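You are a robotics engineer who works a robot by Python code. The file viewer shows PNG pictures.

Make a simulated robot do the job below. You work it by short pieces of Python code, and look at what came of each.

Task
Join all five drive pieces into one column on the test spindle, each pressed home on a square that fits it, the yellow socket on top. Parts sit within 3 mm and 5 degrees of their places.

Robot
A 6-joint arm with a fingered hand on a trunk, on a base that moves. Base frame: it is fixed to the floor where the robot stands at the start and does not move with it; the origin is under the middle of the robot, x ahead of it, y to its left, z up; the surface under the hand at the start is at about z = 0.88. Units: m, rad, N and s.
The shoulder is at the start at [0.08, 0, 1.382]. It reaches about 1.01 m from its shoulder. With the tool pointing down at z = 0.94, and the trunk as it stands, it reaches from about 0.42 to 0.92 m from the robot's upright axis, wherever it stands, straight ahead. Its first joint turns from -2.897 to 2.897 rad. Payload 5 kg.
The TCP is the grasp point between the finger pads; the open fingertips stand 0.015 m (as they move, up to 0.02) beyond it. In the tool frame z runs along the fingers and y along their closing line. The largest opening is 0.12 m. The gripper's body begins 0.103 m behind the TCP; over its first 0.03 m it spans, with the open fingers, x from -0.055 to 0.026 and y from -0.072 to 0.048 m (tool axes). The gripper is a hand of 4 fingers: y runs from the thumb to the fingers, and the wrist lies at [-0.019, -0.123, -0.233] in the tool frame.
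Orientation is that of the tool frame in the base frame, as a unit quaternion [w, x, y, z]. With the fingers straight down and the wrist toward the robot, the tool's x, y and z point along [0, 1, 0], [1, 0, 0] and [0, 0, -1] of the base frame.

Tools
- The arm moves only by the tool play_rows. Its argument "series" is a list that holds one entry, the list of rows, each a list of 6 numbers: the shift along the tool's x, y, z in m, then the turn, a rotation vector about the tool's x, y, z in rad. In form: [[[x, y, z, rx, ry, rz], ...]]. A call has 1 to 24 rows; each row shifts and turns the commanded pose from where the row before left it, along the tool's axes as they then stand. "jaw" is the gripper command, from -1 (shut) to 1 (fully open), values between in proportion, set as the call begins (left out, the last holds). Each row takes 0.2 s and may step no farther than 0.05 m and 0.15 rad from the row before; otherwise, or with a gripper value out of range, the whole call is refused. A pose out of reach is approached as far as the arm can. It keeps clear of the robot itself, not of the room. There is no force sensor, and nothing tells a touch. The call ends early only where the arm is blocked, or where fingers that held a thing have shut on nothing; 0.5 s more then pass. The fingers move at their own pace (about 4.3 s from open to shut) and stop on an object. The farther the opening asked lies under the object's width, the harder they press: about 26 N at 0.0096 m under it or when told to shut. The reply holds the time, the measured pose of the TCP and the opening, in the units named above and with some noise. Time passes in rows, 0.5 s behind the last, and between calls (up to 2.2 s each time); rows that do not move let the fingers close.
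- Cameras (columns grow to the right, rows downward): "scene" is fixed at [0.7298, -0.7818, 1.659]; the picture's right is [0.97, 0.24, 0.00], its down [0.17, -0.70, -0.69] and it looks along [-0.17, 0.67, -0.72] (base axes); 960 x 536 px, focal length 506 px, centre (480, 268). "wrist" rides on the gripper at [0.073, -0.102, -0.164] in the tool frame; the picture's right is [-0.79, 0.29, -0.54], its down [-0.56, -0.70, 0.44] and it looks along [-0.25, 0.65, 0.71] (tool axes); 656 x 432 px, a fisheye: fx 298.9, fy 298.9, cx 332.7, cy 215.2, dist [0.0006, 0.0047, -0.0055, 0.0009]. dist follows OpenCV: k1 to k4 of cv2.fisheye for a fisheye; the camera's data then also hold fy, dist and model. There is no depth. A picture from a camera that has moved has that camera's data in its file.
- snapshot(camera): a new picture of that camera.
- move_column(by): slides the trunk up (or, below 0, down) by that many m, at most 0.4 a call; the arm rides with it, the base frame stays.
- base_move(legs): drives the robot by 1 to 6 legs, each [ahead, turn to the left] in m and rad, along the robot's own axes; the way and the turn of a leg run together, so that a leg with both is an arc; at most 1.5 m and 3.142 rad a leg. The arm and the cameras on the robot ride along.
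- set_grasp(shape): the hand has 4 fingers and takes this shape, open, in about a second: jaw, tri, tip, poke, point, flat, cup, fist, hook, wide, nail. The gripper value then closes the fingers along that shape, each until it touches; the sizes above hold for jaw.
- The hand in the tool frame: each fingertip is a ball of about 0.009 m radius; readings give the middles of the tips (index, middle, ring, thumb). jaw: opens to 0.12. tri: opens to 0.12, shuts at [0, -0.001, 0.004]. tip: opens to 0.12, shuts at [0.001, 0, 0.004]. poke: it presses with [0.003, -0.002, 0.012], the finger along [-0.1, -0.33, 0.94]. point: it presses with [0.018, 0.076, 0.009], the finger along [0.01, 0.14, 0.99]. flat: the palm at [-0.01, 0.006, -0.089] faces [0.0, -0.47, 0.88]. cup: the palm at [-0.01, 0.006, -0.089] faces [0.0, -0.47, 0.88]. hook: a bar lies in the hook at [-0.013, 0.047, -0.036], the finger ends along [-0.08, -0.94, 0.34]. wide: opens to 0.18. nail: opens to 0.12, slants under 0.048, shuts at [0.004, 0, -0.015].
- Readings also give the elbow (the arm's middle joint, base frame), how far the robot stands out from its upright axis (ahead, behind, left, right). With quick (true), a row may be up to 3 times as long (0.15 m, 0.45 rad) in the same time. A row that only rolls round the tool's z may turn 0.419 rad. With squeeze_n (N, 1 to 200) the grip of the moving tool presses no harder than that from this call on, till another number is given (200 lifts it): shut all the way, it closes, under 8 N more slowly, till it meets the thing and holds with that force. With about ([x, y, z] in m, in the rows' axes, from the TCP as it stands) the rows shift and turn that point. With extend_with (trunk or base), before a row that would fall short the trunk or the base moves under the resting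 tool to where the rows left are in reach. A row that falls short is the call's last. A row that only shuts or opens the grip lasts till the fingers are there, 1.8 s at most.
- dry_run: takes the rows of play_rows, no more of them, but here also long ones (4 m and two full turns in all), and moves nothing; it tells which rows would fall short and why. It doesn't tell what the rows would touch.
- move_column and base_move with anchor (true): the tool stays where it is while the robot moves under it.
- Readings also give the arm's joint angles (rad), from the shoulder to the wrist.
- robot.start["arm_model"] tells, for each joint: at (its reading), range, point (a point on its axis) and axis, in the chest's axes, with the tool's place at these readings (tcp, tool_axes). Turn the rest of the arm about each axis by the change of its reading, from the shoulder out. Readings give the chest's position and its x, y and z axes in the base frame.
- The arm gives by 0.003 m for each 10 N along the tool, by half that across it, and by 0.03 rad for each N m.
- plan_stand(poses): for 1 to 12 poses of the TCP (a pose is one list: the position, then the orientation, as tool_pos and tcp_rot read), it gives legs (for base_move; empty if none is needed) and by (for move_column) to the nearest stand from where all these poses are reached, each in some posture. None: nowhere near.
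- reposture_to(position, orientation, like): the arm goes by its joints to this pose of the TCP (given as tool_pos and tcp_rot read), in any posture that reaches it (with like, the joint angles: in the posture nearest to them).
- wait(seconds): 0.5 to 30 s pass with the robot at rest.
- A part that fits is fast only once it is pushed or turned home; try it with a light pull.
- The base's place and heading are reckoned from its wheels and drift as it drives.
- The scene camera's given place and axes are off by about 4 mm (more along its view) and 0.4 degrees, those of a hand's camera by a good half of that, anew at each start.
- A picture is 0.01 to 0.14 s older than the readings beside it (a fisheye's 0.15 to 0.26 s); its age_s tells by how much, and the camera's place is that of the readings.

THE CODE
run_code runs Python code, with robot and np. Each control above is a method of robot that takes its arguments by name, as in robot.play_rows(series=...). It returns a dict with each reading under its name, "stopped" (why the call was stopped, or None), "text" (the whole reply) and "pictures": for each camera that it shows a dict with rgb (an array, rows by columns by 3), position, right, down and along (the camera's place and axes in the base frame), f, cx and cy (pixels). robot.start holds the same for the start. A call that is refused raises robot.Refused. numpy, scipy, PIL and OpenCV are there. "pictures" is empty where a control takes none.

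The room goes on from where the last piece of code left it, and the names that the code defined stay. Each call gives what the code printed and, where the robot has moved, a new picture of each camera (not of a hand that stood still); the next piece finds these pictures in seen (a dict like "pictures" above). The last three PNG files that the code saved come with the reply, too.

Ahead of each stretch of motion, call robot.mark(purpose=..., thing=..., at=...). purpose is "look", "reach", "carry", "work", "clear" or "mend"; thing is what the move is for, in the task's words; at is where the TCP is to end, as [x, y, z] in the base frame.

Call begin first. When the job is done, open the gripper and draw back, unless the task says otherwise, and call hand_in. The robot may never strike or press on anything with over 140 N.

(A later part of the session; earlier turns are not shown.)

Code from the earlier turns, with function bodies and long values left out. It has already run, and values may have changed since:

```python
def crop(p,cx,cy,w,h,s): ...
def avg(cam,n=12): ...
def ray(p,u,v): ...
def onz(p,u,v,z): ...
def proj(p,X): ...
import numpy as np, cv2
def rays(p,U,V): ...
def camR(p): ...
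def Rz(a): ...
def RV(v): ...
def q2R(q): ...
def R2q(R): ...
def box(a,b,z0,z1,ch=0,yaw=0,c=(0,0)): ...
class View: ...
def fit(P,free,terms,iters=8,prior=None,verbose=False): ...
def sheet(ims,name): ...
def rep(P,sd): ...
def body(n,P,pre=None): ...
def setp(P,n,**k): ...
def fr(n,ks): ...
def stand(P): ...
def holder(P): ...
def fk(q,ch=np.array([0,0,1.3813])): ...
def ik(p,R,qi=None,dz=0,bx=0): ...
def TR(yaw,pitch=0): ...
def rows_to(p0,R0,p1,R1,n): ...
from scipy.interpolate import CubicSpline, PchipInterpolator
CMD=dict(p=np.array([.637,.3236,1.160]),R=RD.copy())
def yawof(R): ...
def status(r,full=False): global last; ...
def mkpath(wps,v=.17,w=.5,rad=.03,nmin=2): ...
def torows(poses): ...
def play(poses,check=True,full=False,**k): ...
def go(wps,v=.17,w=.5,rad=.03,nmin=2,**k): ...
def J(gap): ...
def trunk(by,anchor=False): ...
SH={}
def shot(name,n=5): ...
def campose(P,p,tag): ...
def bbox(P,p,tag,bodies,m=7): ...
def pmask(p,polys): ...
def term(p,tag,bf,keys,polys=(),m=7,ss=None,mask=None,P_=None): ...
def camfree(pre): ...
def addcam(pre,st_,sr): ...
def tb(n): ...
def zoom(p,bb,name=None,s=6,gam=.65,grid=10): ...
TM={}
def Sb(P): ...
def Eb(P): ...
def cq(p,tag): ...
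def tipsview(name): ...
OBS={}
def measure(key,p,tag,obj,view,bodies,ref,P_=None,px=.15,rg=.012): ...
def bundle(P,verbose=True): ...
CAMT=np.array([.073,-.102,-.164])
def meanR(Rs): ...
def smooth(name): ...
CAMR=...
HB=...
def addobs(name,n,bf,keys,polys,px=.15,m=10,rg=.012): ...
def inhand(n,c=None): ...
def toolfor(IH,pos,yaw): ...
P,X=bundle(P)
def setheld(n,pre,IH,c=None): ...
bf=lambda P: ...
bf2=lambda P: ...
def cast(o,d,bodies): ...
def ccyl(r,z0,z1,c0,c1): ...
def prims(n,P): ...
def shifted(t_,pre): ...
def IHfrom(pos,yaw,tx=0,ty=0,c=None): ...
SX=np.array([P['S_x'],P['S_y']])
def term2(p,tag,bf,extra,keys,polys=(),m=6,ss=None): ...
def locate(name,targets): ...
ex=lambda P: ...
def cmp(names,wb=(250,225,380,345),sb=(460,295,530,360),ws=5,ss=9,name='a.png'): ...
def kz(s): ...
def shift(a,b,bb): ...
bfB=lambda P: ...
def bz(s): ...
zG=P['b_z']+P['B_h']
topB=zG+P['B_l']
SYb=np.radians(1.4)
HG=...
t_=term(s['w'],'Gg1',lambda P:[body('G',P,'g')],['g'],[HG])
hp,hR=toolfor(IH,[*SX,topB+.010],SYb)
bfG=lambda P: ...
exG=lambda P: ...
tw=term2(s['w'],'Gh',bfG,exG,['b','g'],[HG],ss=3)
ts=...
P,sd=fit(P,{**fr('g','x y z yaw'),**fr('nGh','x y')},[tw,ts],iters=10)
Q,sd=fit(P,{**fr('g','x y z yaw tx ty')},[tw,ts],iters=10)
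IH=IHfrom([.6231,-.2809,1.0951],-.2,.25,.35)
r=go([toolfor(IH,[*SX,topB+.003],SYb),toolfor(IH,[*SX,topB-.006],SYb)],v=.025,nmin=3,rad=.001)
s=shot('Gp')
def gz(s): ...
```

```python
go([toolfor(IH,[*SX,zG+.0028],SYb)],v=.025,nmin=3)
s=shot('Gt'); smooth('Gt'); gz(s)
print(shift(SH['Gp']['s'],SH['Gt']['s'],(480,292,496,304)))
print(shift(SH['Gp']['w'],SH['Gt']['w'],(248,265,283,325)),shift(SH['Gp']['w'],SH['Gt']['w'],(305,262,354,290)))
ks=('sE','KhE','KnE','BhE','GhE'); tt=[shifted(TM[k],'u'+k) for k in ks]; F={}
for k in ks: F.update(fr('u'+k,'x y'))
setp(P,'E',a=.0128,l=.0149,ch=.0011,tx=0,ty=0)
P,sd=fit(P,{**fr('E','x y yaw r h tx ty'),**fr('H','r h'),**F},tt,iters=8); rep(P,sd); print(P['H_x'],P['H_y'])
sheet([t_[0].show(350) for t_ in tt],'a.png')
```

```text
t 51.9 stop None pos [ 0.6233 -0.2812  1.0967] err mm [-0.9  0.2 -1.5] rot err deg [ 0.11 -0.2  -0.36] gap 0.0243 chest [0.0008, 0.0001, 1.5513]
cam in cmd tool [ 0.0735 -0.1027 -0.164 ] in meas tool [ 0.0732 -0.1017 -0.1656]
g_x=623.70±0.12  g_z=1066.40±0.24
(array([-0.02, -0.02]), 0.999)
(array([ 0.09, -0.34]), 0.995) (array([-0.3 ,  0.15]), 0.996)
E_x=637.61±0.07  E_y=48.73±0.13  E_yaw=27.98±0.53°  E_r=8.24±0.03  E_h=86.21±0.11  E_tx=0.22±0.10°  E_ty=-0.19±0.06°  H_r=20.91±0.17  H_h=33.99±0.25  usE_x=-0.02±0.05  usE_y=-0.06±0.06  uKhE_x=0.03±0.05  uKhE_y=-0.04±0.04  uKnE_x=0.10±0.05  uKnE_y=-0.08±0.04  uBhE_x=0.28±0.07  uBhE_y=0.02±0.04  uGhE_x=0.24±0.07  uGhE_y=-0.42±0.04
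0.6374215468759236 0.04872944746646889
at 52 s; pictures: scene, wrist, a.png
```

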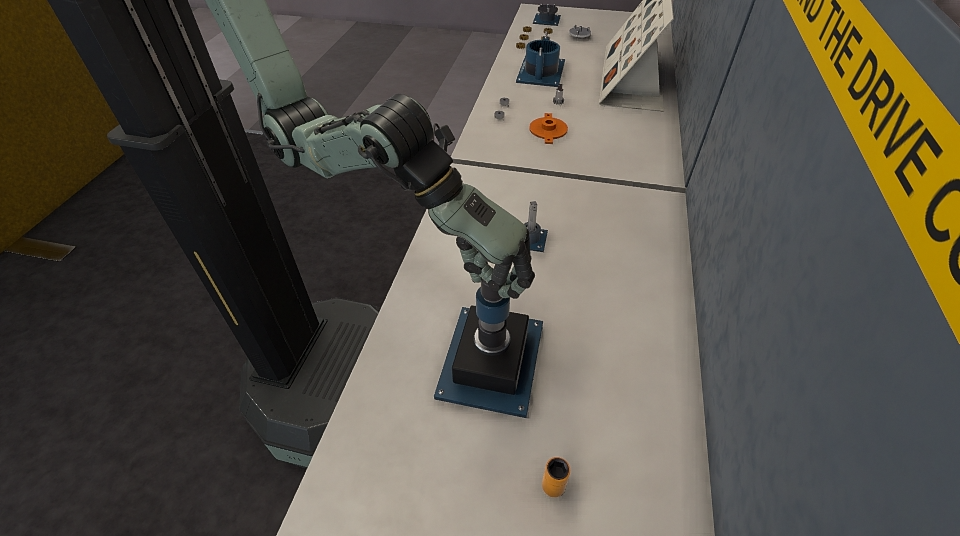

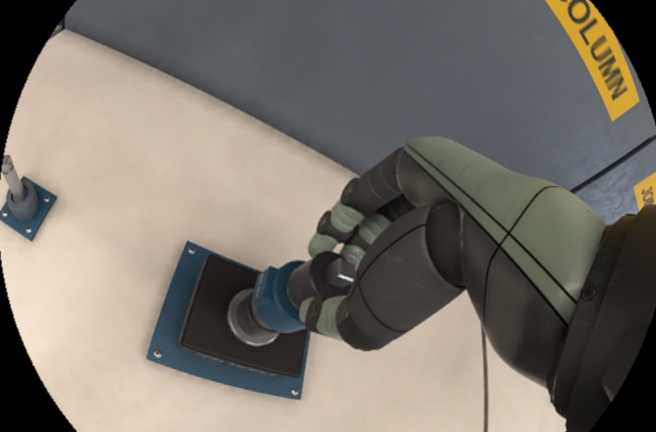

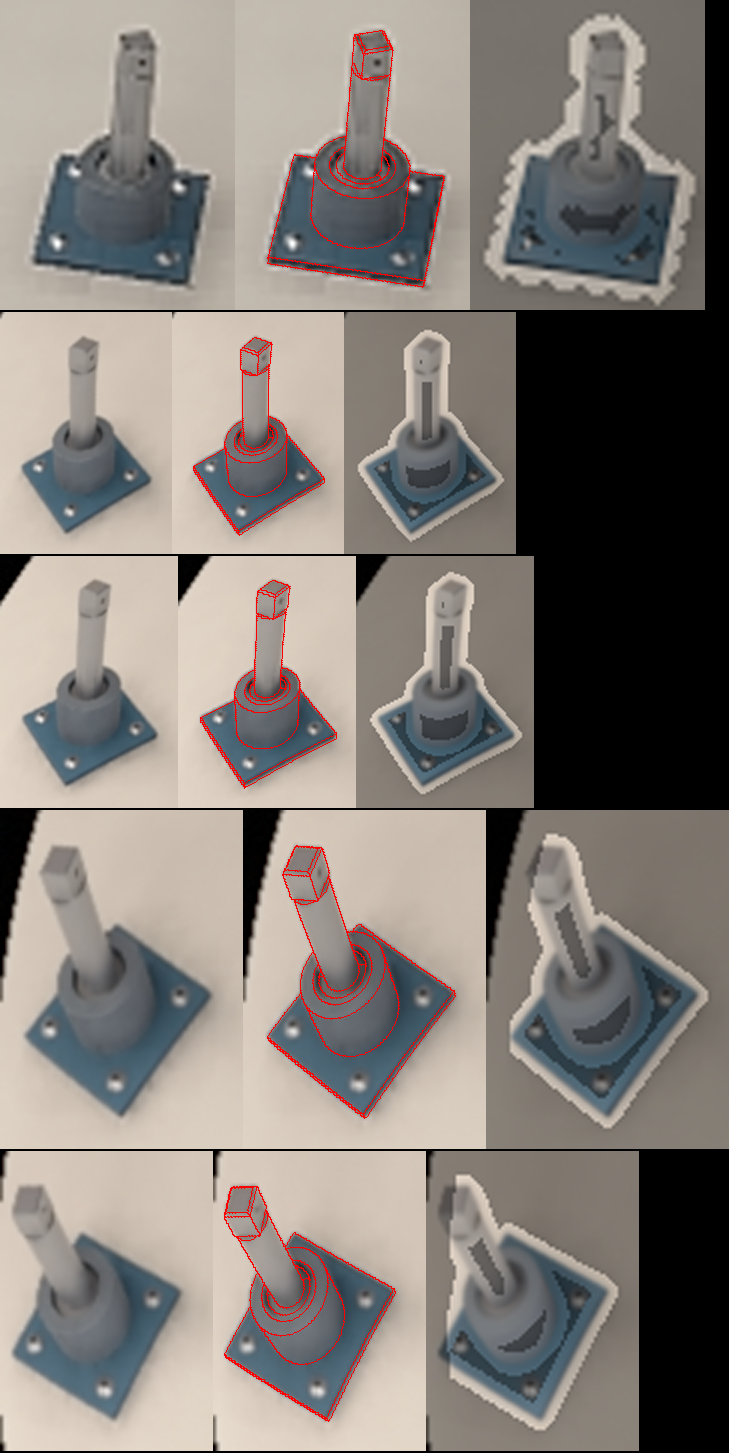

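```python
setp(P,'E',x=.6374,y=.0485,tx=0,ty=0,z=P['tb_z']+.004)
Rg=TR(15); g=np.array([P['E_x'],P['E_y'],.959])-Rg@[0,.0027,0]; print(ik(g,Rg,dz=.17))
robot.mark(purpose='clear',thing='grey drive piece',at=list(CMD['p']))
play([(CMD['p'],CMD['R'])],jaw=J(.044))
robot.mark(purpose='reach',thing='extension drive piece',at=list(g))
up=CMD['p']+[0,0,.055]
go([(up,None),(up+[.003,.06,0],TR(-6)),(g+[0,0,.075],Rg),(g,None)],v=.17,rad=.025)
s=shot('Eg0'); smooth('Eg0'); print(last['fingertips'])
sheet([zoom(s['w'],(220,200,410,370),s=5),np.hstack([zoom(s['s'],(460,245,530,340),s=7),zoom(s['s'],(495,165,575,260),s=7)])],'a.png')
```

```text
(array([ 0.0059,  0.1549,  0.    ,  1.6371,  0.1737, -1.1693, -0.2842]), np.float64(6.365251173382134e-09), np.float64(0.8378184051851567), array([ 0.1809, -0.0007,  1.1551]))
t 53.4 stop None pos [ 0.624  -0.2816  1.0998] err mm [-0.2 -0.2  1.6] rot err deg [ 0.11 -0.2  -0.36] gap 0.045 chest [-0.0006, -0.0001, 1.5511]
t 57.7 stop None pos [0.6345 0.049  0.9601] err mm [-0.3  1.2  1.1] rot err deg [-0.07 -0.09 -0.3 ] gap 0.0444 chest [-0.0005, 0.0002, 1.5511]
cam in cmd tool [ 0.0755 -0.1001 -0.1654] in meas tool [ 0.0735 -0.1003 -0.1645]
[[0.0111, 0.0316, 0.0052], [-0.0122, 0.0308, 0.005], [-0.0328, -0.0082, -0.0646], [0.0002, -0.0319, 0.0031]]
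at 58 s; pictures: scene, wrist, a.png
```

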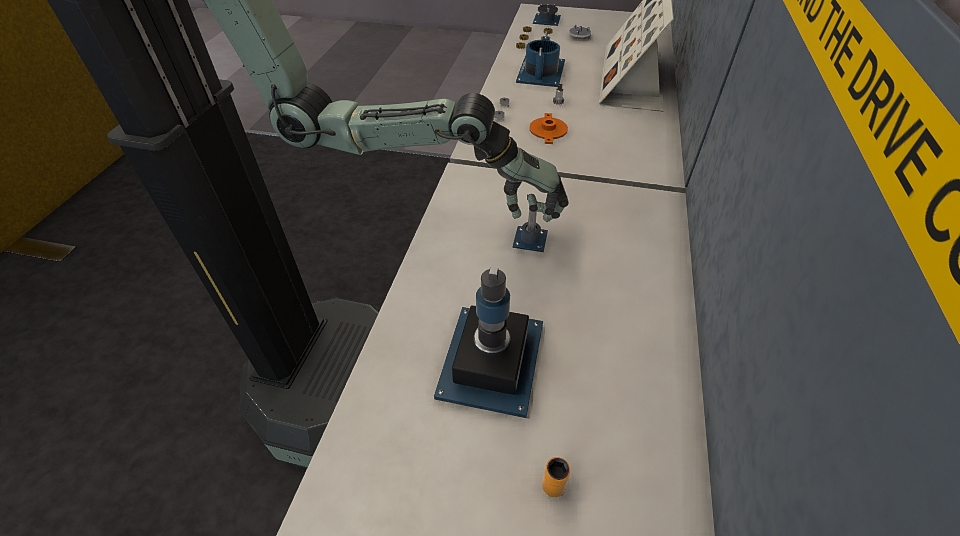

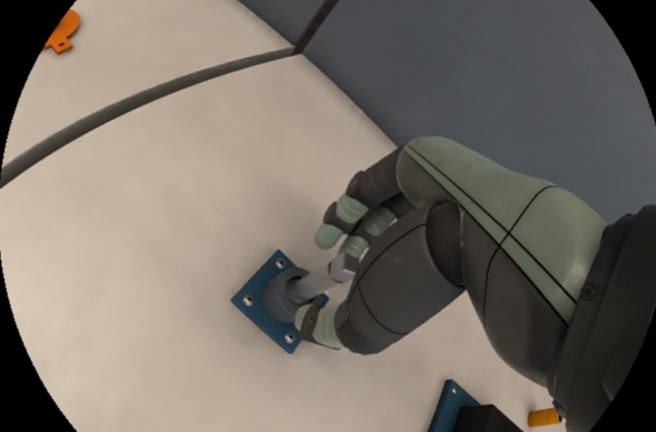

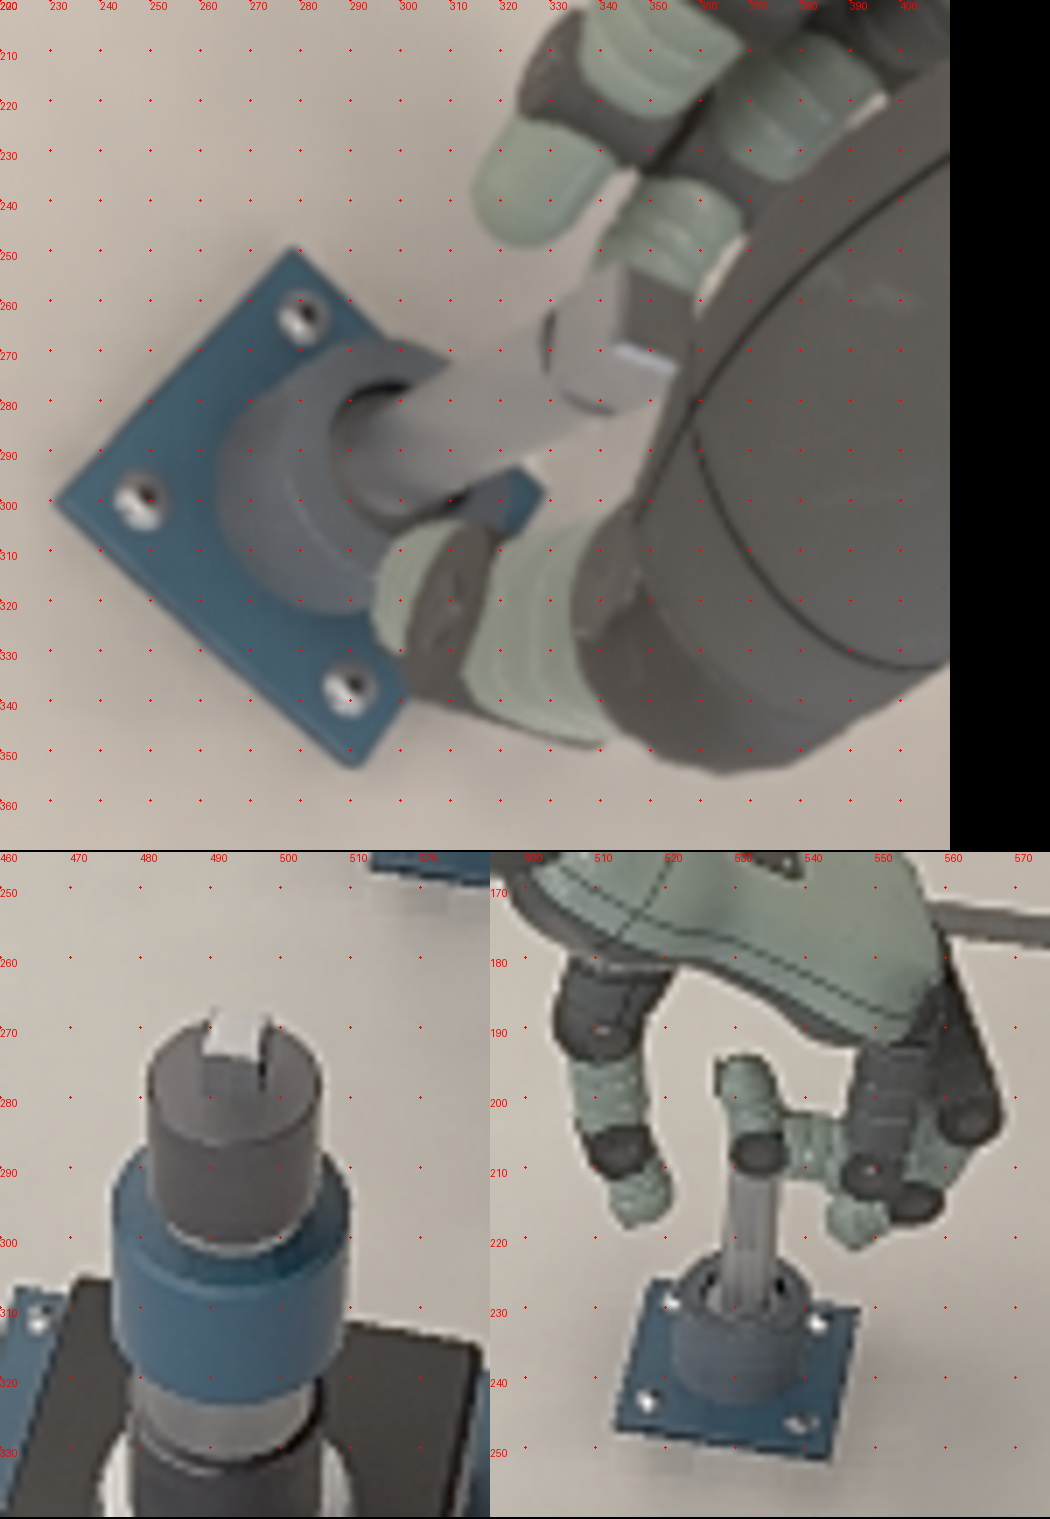

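```python
_pr2=prims
def prims(n,P):
    g=lambda k:P[n+'_'+k]
    if n=='E': return [('cyl',g('r0'),0,g('h'),[(0,0),(g('r0')-.0008,0),(g('r0'),.0008),(g('r0'),g('h0')),(g('r'),g('h1')),(g('r'),g('h')),(0,g('h'))]),box(g('a'),g('a'),g('h'),g('h')+g('l'),g('ch'))]
    return _pr2(n,P)
setp(P,'E',r0=.012,h0=.024,h1=.032); P['H_ri']=.014
def holder(P): return (np.array([P['H_x'],P['H_y'],P['H_z']]),Rz(P['H_byaw']),[box(P['H_pa'],P['H_pa'],0,P['H_ph']),('cyl',P['H_r'],0,P['H_h'],[(P['H_r'],0),(P['H_r'],P['H_h']),(P['H_ri'],P['H_h']),(P['H_ri'],0)])])
HE0=HB[:-2]+[(300,342),(292,328),(293,313),(300,303),(312,301),(322,304),(344,298),(353,278),(356,268),(358,259),(345,256),(336,256),(325,253),(312,246),(312,232)]
addobs('Eg0','E',Eb,['E','H'],[HE0])
ks=('sE','KhE','KnE','Eg0E'); tt=[shifted(TM[k],'u'+k) for k in ks]; tt=[(a,b,c+['H_']) for a,b,c in tt]; F={}
for k in ks: F.update(fr('u'+k,'x y'))
P,sd=fit(P,fr('uEg0E','x y'),tt[3:],iters=6)
P,sd=fit(P,{**fr('E','yaw r h a l'),**fr('H','r h ri ph'),**F},tt,iters=8); rep(P,sd)
tG=term2(s['s'],'s',bfG,exG,['g','b'],m=4)
Q,sd=fit(P,fr('g','x z yaw'),[tG],iters=8); rep(Q,sd)
sheet([tt[3][0].show(500),tG[0].show(500)],'a.png')
def camtool(P): return CAMT+CAMR@[P['cw_x'],P['cw_y'],P['cw_z']], CAMR@RV([P['cw_rx'],P['cw_ry'],P['cw_rz']])
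for k in('Kg0K','Bg0B','Gg0G','Eg0E'):
    o,R=camtool(P); print(k,o+R@OBS[k]['X'])
```

```text
Eg0E {'a': np.float64(-0.91), 'b': np.float64(0.67), 'd': np.float64(-0.01)} 4.4
E_yaw=27.62±0.39°  E_r=8.33±0.03  E_h=85.96±0.08  E_a=12.66±0.05  E_l=15.20±0.09  H_r=20.90±0.05  H_h=34.11±0.09  H_ri=13.43±0.08  H_ph=4.03±0.05  usE_x=0.00±0.05  usE_y=-0.07±0.06  uKhE_x=0.07±0.04  uKhE_y=-0.05±0.05  uKnE_x=0.14±0.04  uKnE_y=-0.07±0.05  uEg0E_x=0.99±0.03  uEg0E_y=0.48±0.02
g_x=623.90±0.03  g_z=1067.30±0.07  g_yaw=4.36±0.68°
Kg0K [-0.003   0.0014 -0.0013]
Bg0B [ 0.0004 -0.0014  0.0034]
Gg0G [0.0004 0.0004 0.0042]
Eg0E [0.0001 0.0021 0.0555]
at 58 s; pictures: a.png
```

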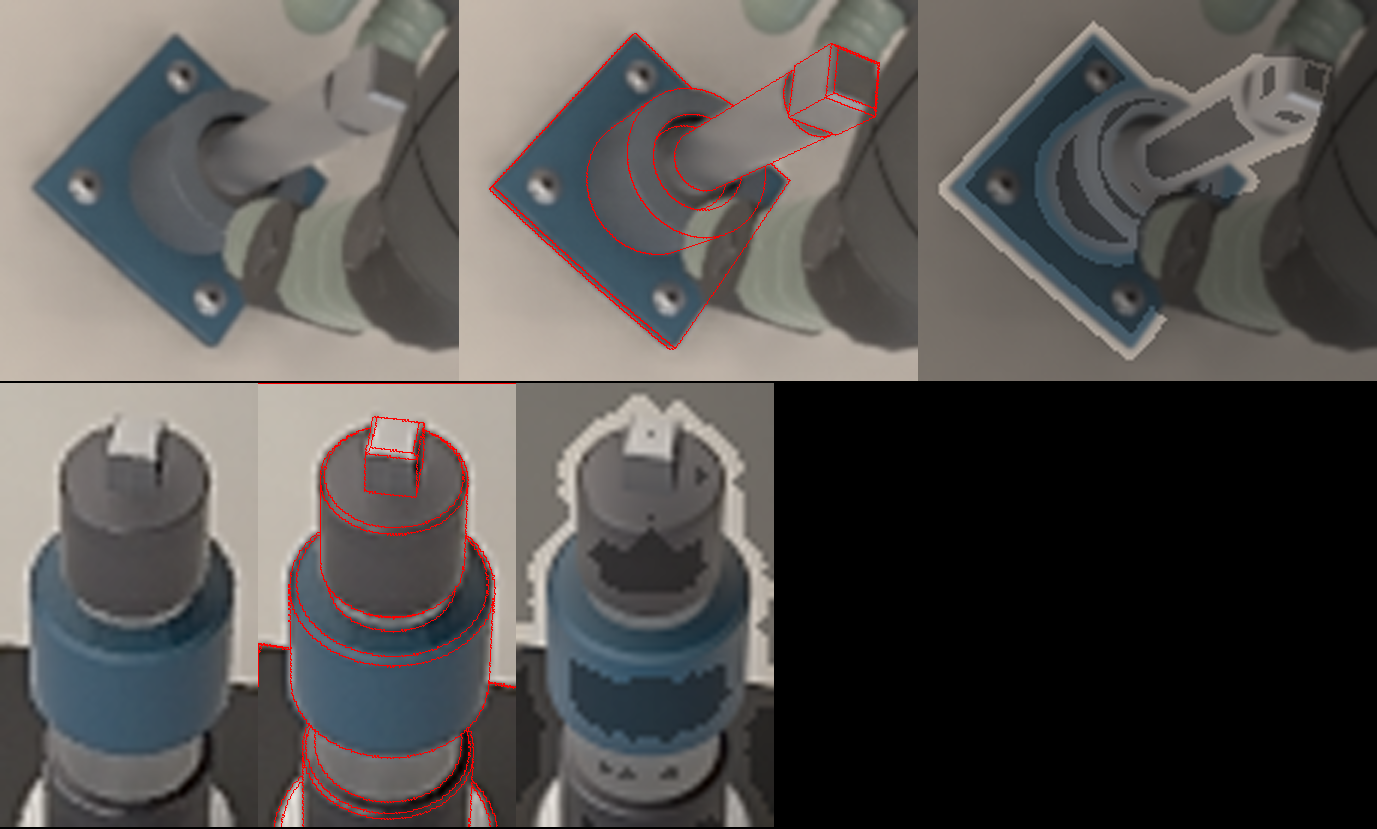

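```python
try: play([(CMD['p'],CMD['R'])],jaw=-1)
except Exception as e: print(e)
print(last['fingertips'])
s=shot('Eg1'); smooth('Eg1')
cmp(['Eg0','Eg1'],wb=(250,225,380,345),sb=(495,180,570,255))
P['g_z']=1.067
w=SH['Gt']['w']; tw=term2(w,'Gt',bfG,exG,['b','g'],[HG],ss=4)
Q,sd=fit(P,fr('nGt','x y'),[tw],iters=6)
Q,sd=fit(Q,{**fr('g','z yaw'),**fr('b','yaw'),**fr('nGt','x y')},[tw],iters=10); rep(Q,sd)
```

```text
t 60.0 stop None pos [0.635  0.0481 0.9594] err mm [0.2 0.3 0.4] rot err deg [-0.07 -0.09 -0.3 ] gap 0.006 chest [-0.0005, 0.0001, 1.5511]
[[0.0122, 0.0104, 0.0046], [-0.0121, 0.0104, 0.005], [-0.0334, -0.009, -0.0704], [0.0005, -0.0134, 0.0032]]
cam in cmd tool [ 0.0749 -0.1007 -0.1653] in meas tool [ 0.0739 -0.1012 -0.1651]
g_z=1068.84±0.08  g_yaw=2.79±0.21°  b_yaw=0.02±0.15°  nGt_x=-0.27±0.04  nGt_y=-0.02±0.03
at 60 s; pictures: scene, wrist, a.png
```

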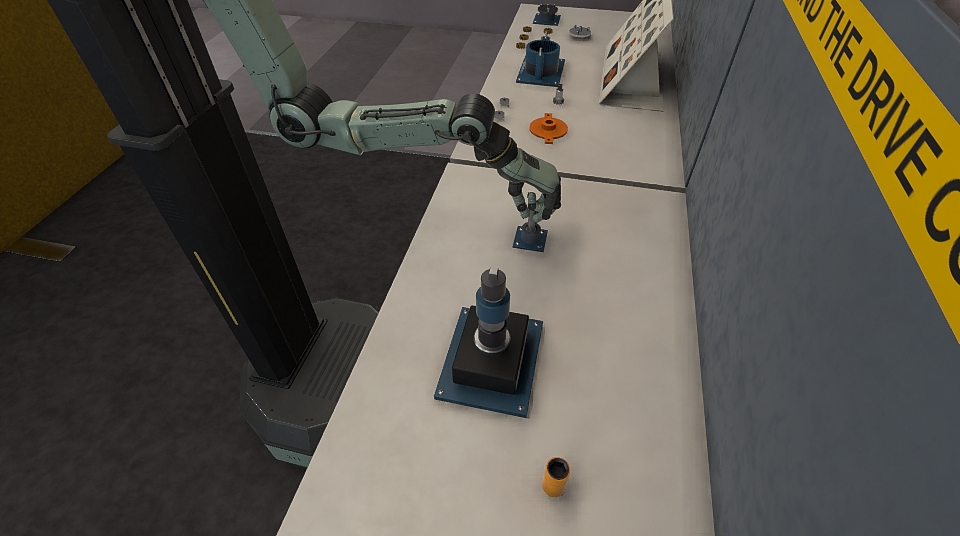

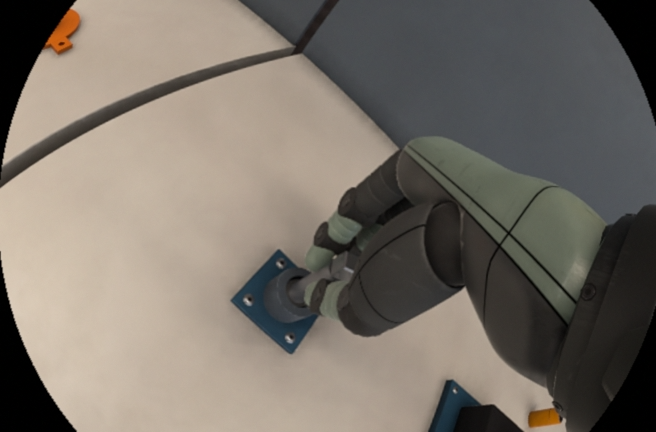

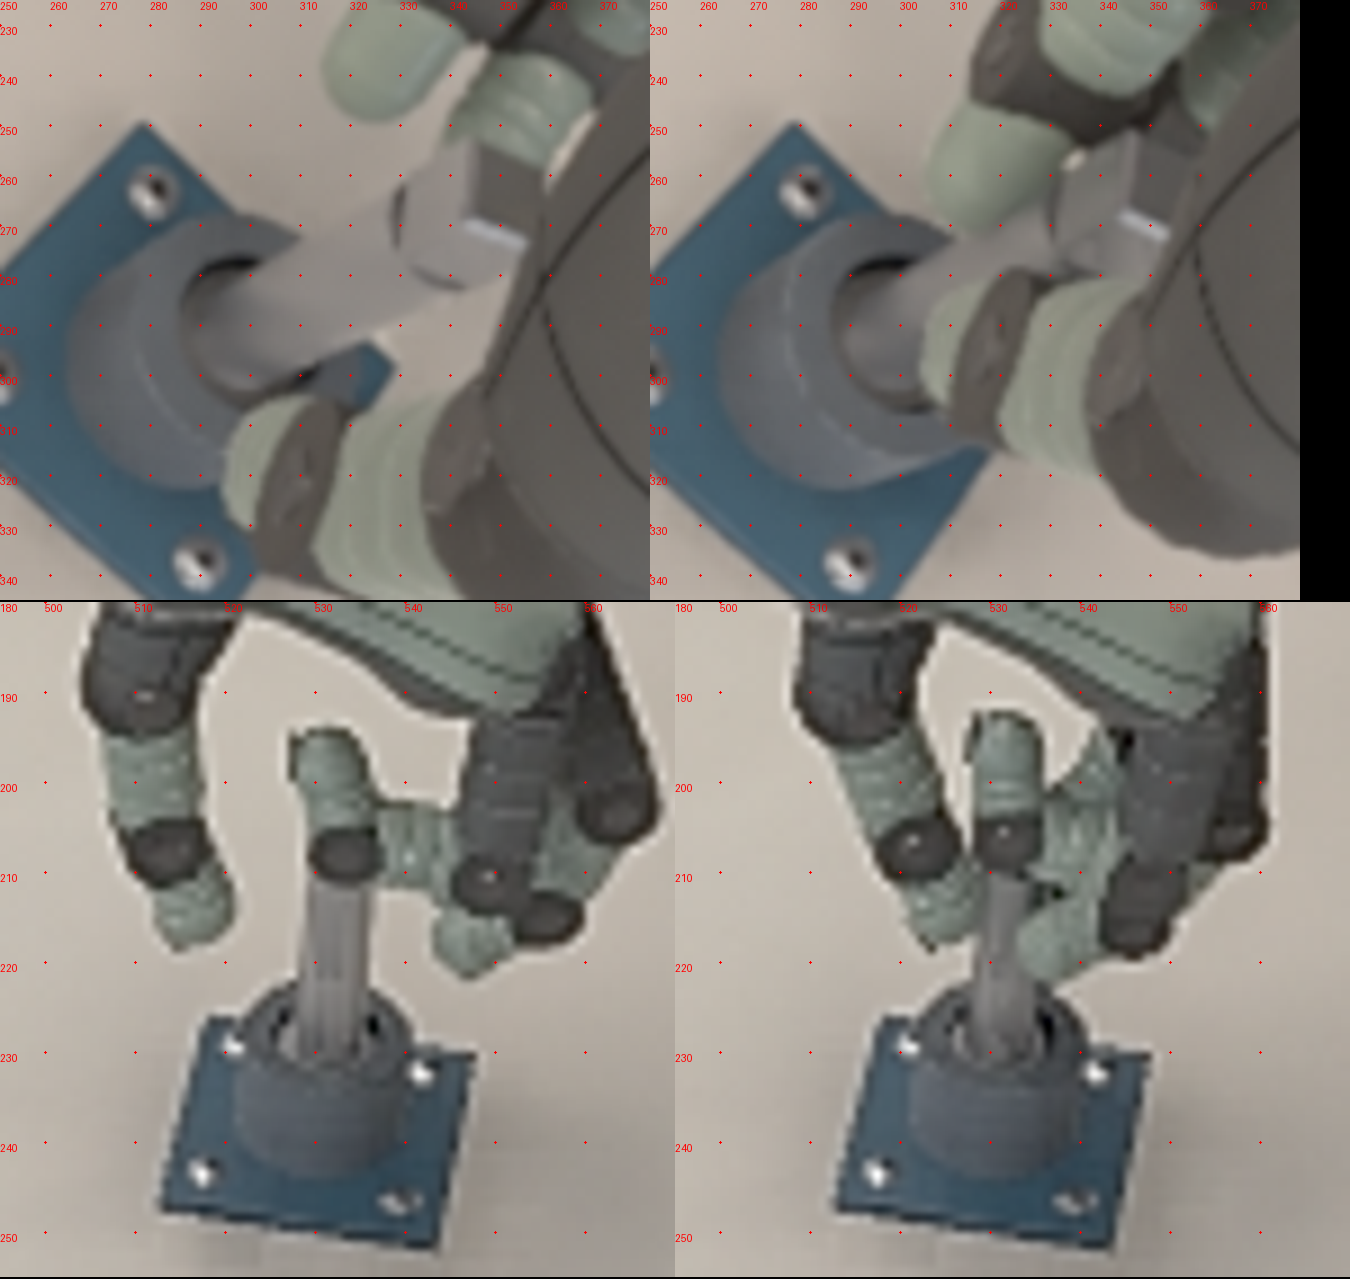

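```python
SYg=np.radians(3.0); setp(P,'g',z=1.0672,yaw=SYg); zE=P['g_z']+P['G_h']; topG=zE+P['G_l']
IH=IHfrom([P['E_x']-.0002,P['E_y'],P['E_z']],27.8); print(IH[0])
hp,hR=toolfor(IH,[*SX,topG+.010],SYg); print(hp,ik(hp+[0,0,.02],hR,dz=.17))
robot.mark(purpose='carry',thing='extension drive piece',at=list(hp-[0,0,.025]))
go([(CMD['p']+[0,0,.085],None),(hp+[.003,.07,.018],hR),(hp+[0,0,.018],None),(hp,None)],v=.15,rad=.04)
s=shot('Eh'); smooth('Eh'); print(last['fingertips'])
sheet([zoom(s['w'],(210,230,380,360),s=6),zoom(s['s'],(450,190,545,310),s=8)],'a.png')
```

```text
[0.0001 0.0025 0.0742]
[ 0.6215 -0.2814  1.2003] (array([ 0.5902,  0.5536,  0.    ,  1.8594,  0.2542, -1.803 , -0.2822]), np.float64(5.23628556864216e-09), np.float64(0.20416657179094488), array([ 0.2851, -0.1375,  1.2254]))
t 64.3 stop None pos [ 0.6202 -0.2823  1.1986] err mm [-1.3 -0.9 -1.7] rot err deg [ 0.09  0.07 -0.18] gap 0.0053 chest [-0.0004, -0.0001, 1.5511]
cam in cmd tool [ 0.0758 -0.1021 -0.1643] in meas tool [ 0.0768 -0.1015 -0.1657]
[[0.0129, 0.0088, 0.0035], [-0.0127, 0.0099, 0.0037], [-0.0329, -0.005, -0.0787], [-0.0003, -0.0126, 0.0034]]
at 64 s; pictures: scene, wrist, a.png
```

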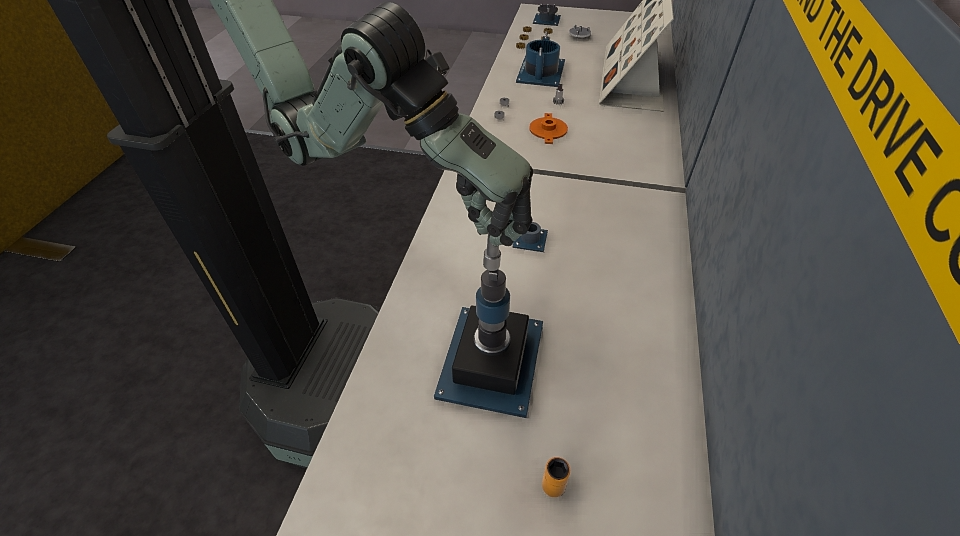

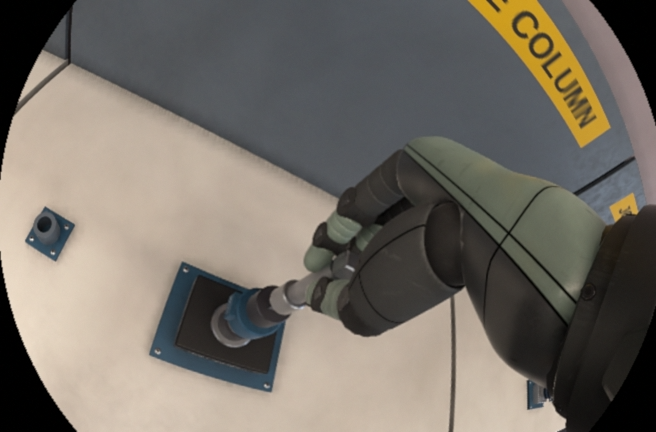

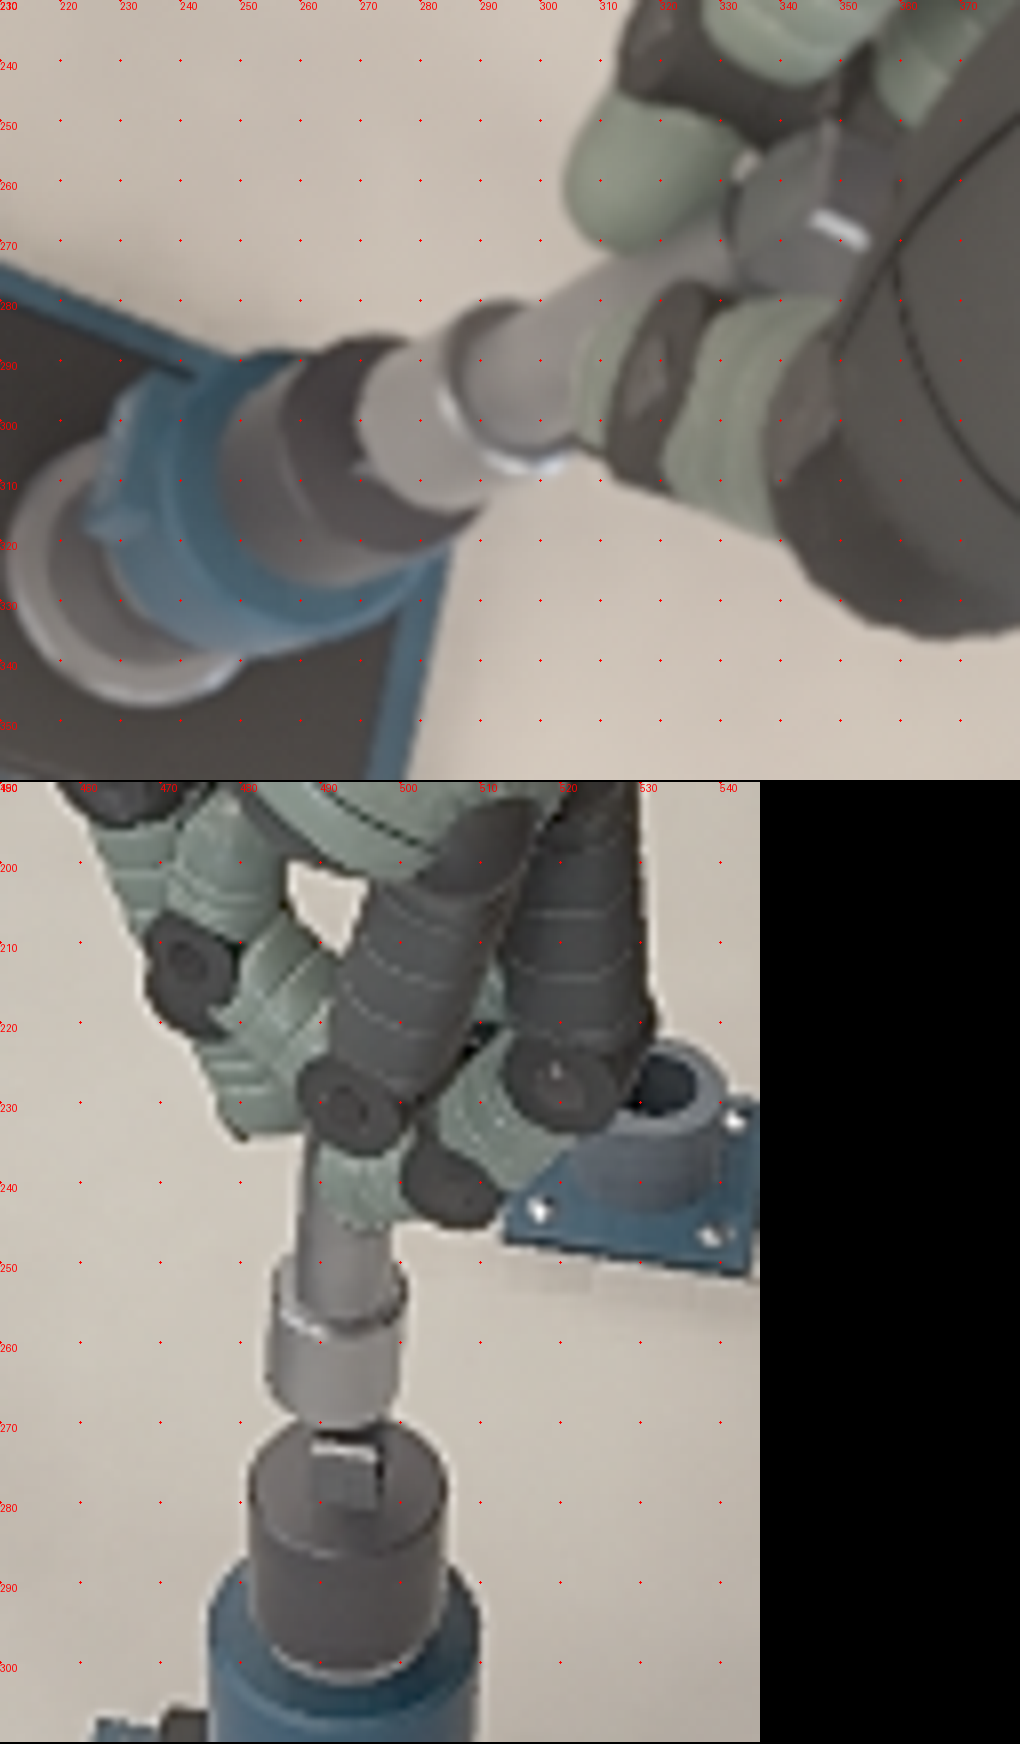

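```python
def prims(n,P): return _pr2(n,P)
setp(P,'E',r0=.0118,h0=.025,c=.001)
HE=HB[:-2]+[(338,322),(312,311),(303,301),(303,289),(309,281),(320,275),(331,277),(349,277),(357,263),(359,256),(349,254),(338,256),(330,262),(322,271),(312,274),(302,267),(301,255),(311,232)]
addobs('Eh','S',Sb,['S'],[HE,[(217,322),(226,305),(230,292),(250,285),(272,283),(295,277),(360,250),(360,330),(290,318),(278,332),(255,342),(235,343),(222,336)]])
t_=term(s['w'],'Eh',lambda P:Eb(P)[1:],['H'],m=8); measure('EhE',s['w'],'Eh','E',t_[0],Eb(P)[1:],X['E'])
locate('Eh',X)
setheld('E','e',IH); P['e_x']-=.003; P['e_ty']=.035;P['e_y']+=.001;P['e_tx']=.02
bfE=lambda P:[body('G',P,'g'),body('E',P,'e')]
exE=lambda P:[body('B',P,'b')]+exG(P)
tw=term2(s['w'],'Eh',bfE,exE,['e','g','E'],[HE],ss=4,m=12)
ts=term2(s['s'],'s',bfE,exE,['e','g','E'],[[(460,180),(460,236),(489,236),(489,243),(494,248),(520,248),(520,180)]],m=6)
P,sd=fit(P,{**fr('e','x y z tx ty'),**fr('nEh','x y')},[tw,ts],iters=10); rep(P,sd); print([t_[0].rms for t_ in (tw,ts)])
P,sd=fit(P,{**fr('e','x y z yaw tx ty'),**fr('E','r0 h0 c h'),**fr('nEh','x y'),**fr('g','yaw z')},[tw,ts],iters=12); rep(P,sd); print([t_[0].rms for t_ in (tw,ts)])
sheet([t_[0].show(560) for t_ in(tw,ts)],'a.png'); print(SX)
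```

```text
EhS {'a': np.float64(-0.7), 'b': np.float64(0.14), 'd': np.float64(2.9)} 5.5
EhE {'a': np.float64(0.09), 'b': np.float64(0.12), 'd': np.float64(3.3)} 5.5
shot [ 0.738  -0.0517 -0.6882] [-0.0252  0.01    0.0128] 1.9674139633996313
e_x=620.91±0.06  e_y=-280.74±0.08  e_z=1126.32±0.09  e_tx=0.88±0.15°  e_ty=1.95±0.10°  nEh_x=0.89±0.07  nEh_y=0.06±0.05
[np.float64(7.6373580760510915), np.float64(10.684103818390218)]
e_x=620.52±0.04  e_y=-279.94±0.06  e_z=1125.76±0.10  e_yaw=-4.13±0.65°  e_tx=1.87±0.10°  e_ty=2.30±0.07°  E_r0=12.49±0.03  E_h0=26.34±0.12  E_c=1.23±0.07  E_h=86.70±0.12  nEh_x=0.98±0.06  nEh_y=-0.06±0.04  g_yaw=3.43±0.67°  g_z=1067.57±0.06
[np.float64(5.158729346596106), np.float64(8.538898268221256)]
[ 0.624  -0.2818]
at 64 s; pictures: a.png
```

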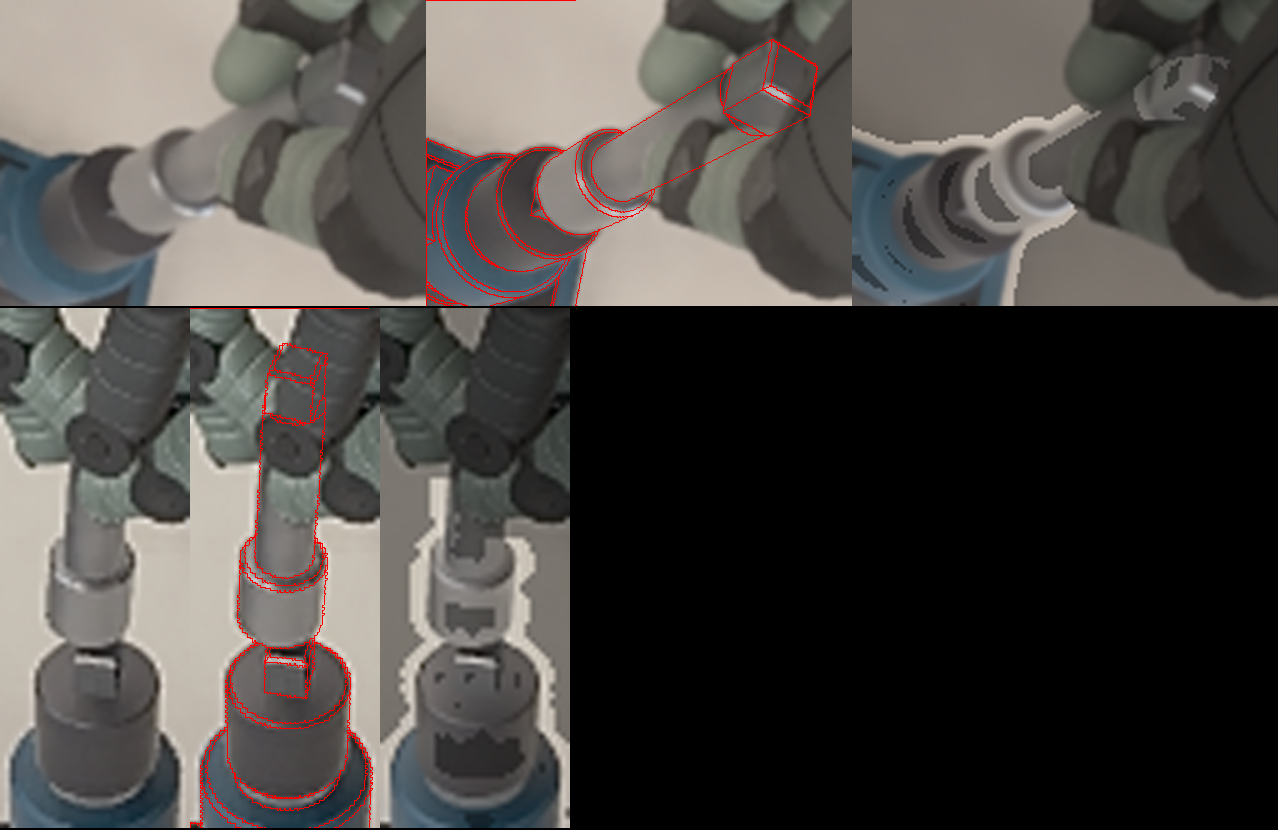

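```python
def brightline(name,x0,x1,yc,sl,z):
    w=SH[name]['w']; I=w['f32'].mean(-1); pts=[]
    for x in range(x0,x1):
        y=int(round(yc+sl*(x-x0))); c=I[y-3:y+4,x]; k=c.argmax(); y=y-3+k; a,b,c=I[y-1:y+2,x]
        yy=np.linspace(y-3,y+3,121); cs=CubicSpline(np.arange(y-5,y+6),I[y-5:y+6,x]); d=cs(yy,1)
        pts.append((x,y+.5*(a-c)/(a-2*b+c),yy[d.argmax()]))
    pts=np.array(pts); out=[]; q=cq(w,name)
    for j in(1,2):
        m,b=np.polyfit(pts[:,0],pts[:,j],1); A=onz(q,x0,m*x0+b,z); B=onz(q,x1,m*x1+b,z); d=B-A
        out.append((round(np.degrees(np.arctan(m)),1),round((np.degrees(np.arctan2(d[1],d[0]))+45)%90-45,1)))
    return out
print(brightline('Eg0',345,354,269.5,.36,.985),brightline('Eg1',346,352,268,.4,.985),brightline('Eh',347,353,266.3,.45,1.226))
print(brightline('Gg0',339,350,274.5,.38,.929),brightline('Gh',340,351,275.5,.38,1.143),brightline('Gt',340,351,275.5,.35,1.115))
sheet([np.hstack([zoom(SH[k]['w'],(322,245,366,290),s=12) for k in('Eg0','Eg1','Eh')])],'a.png')
```

```text
[(np.float64(19.8), np.float64(28.6)), (np.float64(21.2), np.float64(27.4))] [(np.float64(26.9), np.float64(21.6)), (np.float64(20.2), np.float64(28.6))] [(np.float64(25.3), np.float64(-1.3)), (np.float64(29.4), np.float64(-5.6))]
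[(np.float64(20.9), np.float64(-23.0)), (np.float64(21.8), np.float64(-23.7))] [(np.float64(21.1), np.float64(-0.4)), (np.float64(20.3), np.float64(0.6))] [(np.float64(19.0), np.float64(3.2)), (np.float64(19.8), np.float64(2.6))]
at 64 s; pictures: a.png
```

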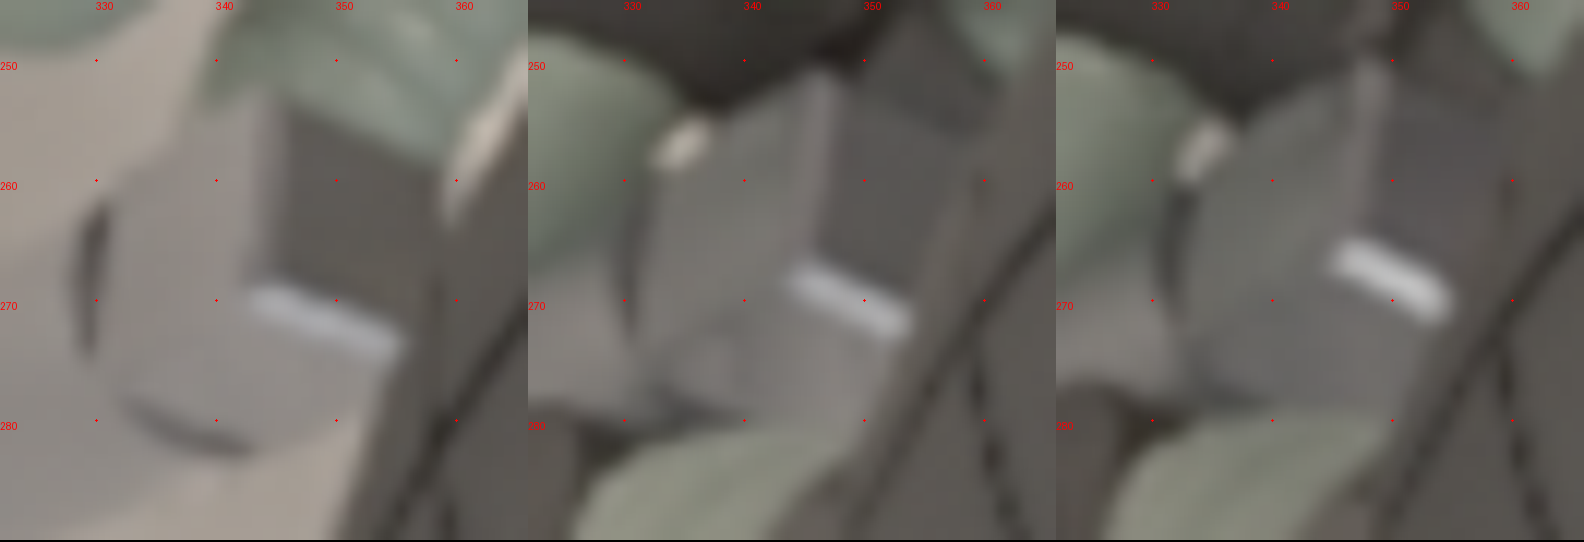

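```python
IH=IHfrom([.62055,-.2800,1.1258],-3.6,1.75,2.28)
zE=P['g_z']+P['G_h']; topG=zE+P['G_l']
go([toolfor(IH,[*SX,topG+.003],SYg)],v=.03,w=.25,nmin=4)
s=shot('En'); smooth('En'); print(last['fingertips'])
addobs('En','S',Sb,['S'],[HE,[(217,322),(226,305),(230,292),(250,285),(272,283),(295,277),(360,250),(360,330),(290,318),(278,332),(255,342),(235,343),(222,336)]])
t_=term(s['w'],'En',lambda P:Eb(P)[1:],['H'],m=8); measure('EnE',s['w'],'En','E',t_[0],Eb(P)[1:],X['E'])
locate('En',X)
setheld('E','e',IH)
tw=term2(s['w'],'En',bfE,exE,['e','g','E'],[HE],ss=4,m=10)
ts=term2(s['s'],'s',bfE,exE,['e','g','E'],[np.array([(460,170),(460,236),(489,236),(489,243),(494,248),(520,248),(520,170)])+[1,3]],m=6)
P,sd=fit(P,{**fr('e','x y z yaw tx ty'),**fr('nEn','x y')},[tw,ts],iters=12); rep(P,sd); print([t_[0].rms for t_ in (tw,ts)])
sheet([t_[0].show(560) for t_ in(tw,ts)],'a.png'); print(SX,topG,brightline('En',347,353,266.3,.45,1.22))
```

```text
t 65.4 stop None pos [ 0.6224 -0.2811  1.1942] err mm [0.4 0.1 0.3] rot err deg [ 0.04  0.15 -0.13] gap 0.0053 chest [-0.0004, -0.0002, 1.5511]
cam in cmd tool [ 0.0743 -0.1009 -0.1655] in meas tool [ 0.074  -0.1019 -0.1649]
[[0.0129, 0.0088, 0.0035], [-0.0127, 0.0099, 0.0037], [-0.0329, -0.005, -0.0787], [-0.0003, -0.0126, 0.0034]]
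EnS {'a': np.float64(0.59), 'b': np.float64(0.86), 'd': np.float64(2.3)} 5.8
EnE {'a': np.float64(-2.91), 'b': np.float64(1.23), 'd': np.float64(4.54)} 4.7
shot [ 0.1658 -0.4305  0.3812] [-0.0359  0.1712  0.2638] 6.245365773923002
e_x=624.47±0.05  e_y=-281.20±0.07  e_z=1118.60±0.08  e_yaw=6.69±0.66°  e_tx=0.24±0.10°  e_ty=0.84±0.07°  nEn_x=-0.31±0.06  nEn_y=-0.03±0.04
[np.float64(6.667774961987319), np.float64(8.640936723820706)]
[ 0.624  -0.2818] 1.1164411546511424 [(np.float64(25.0), np.float64(6.4)), (np.float64(29.9), np.float64(1.3))]
at 65 s; pictures: scene, wrist, a.png
```

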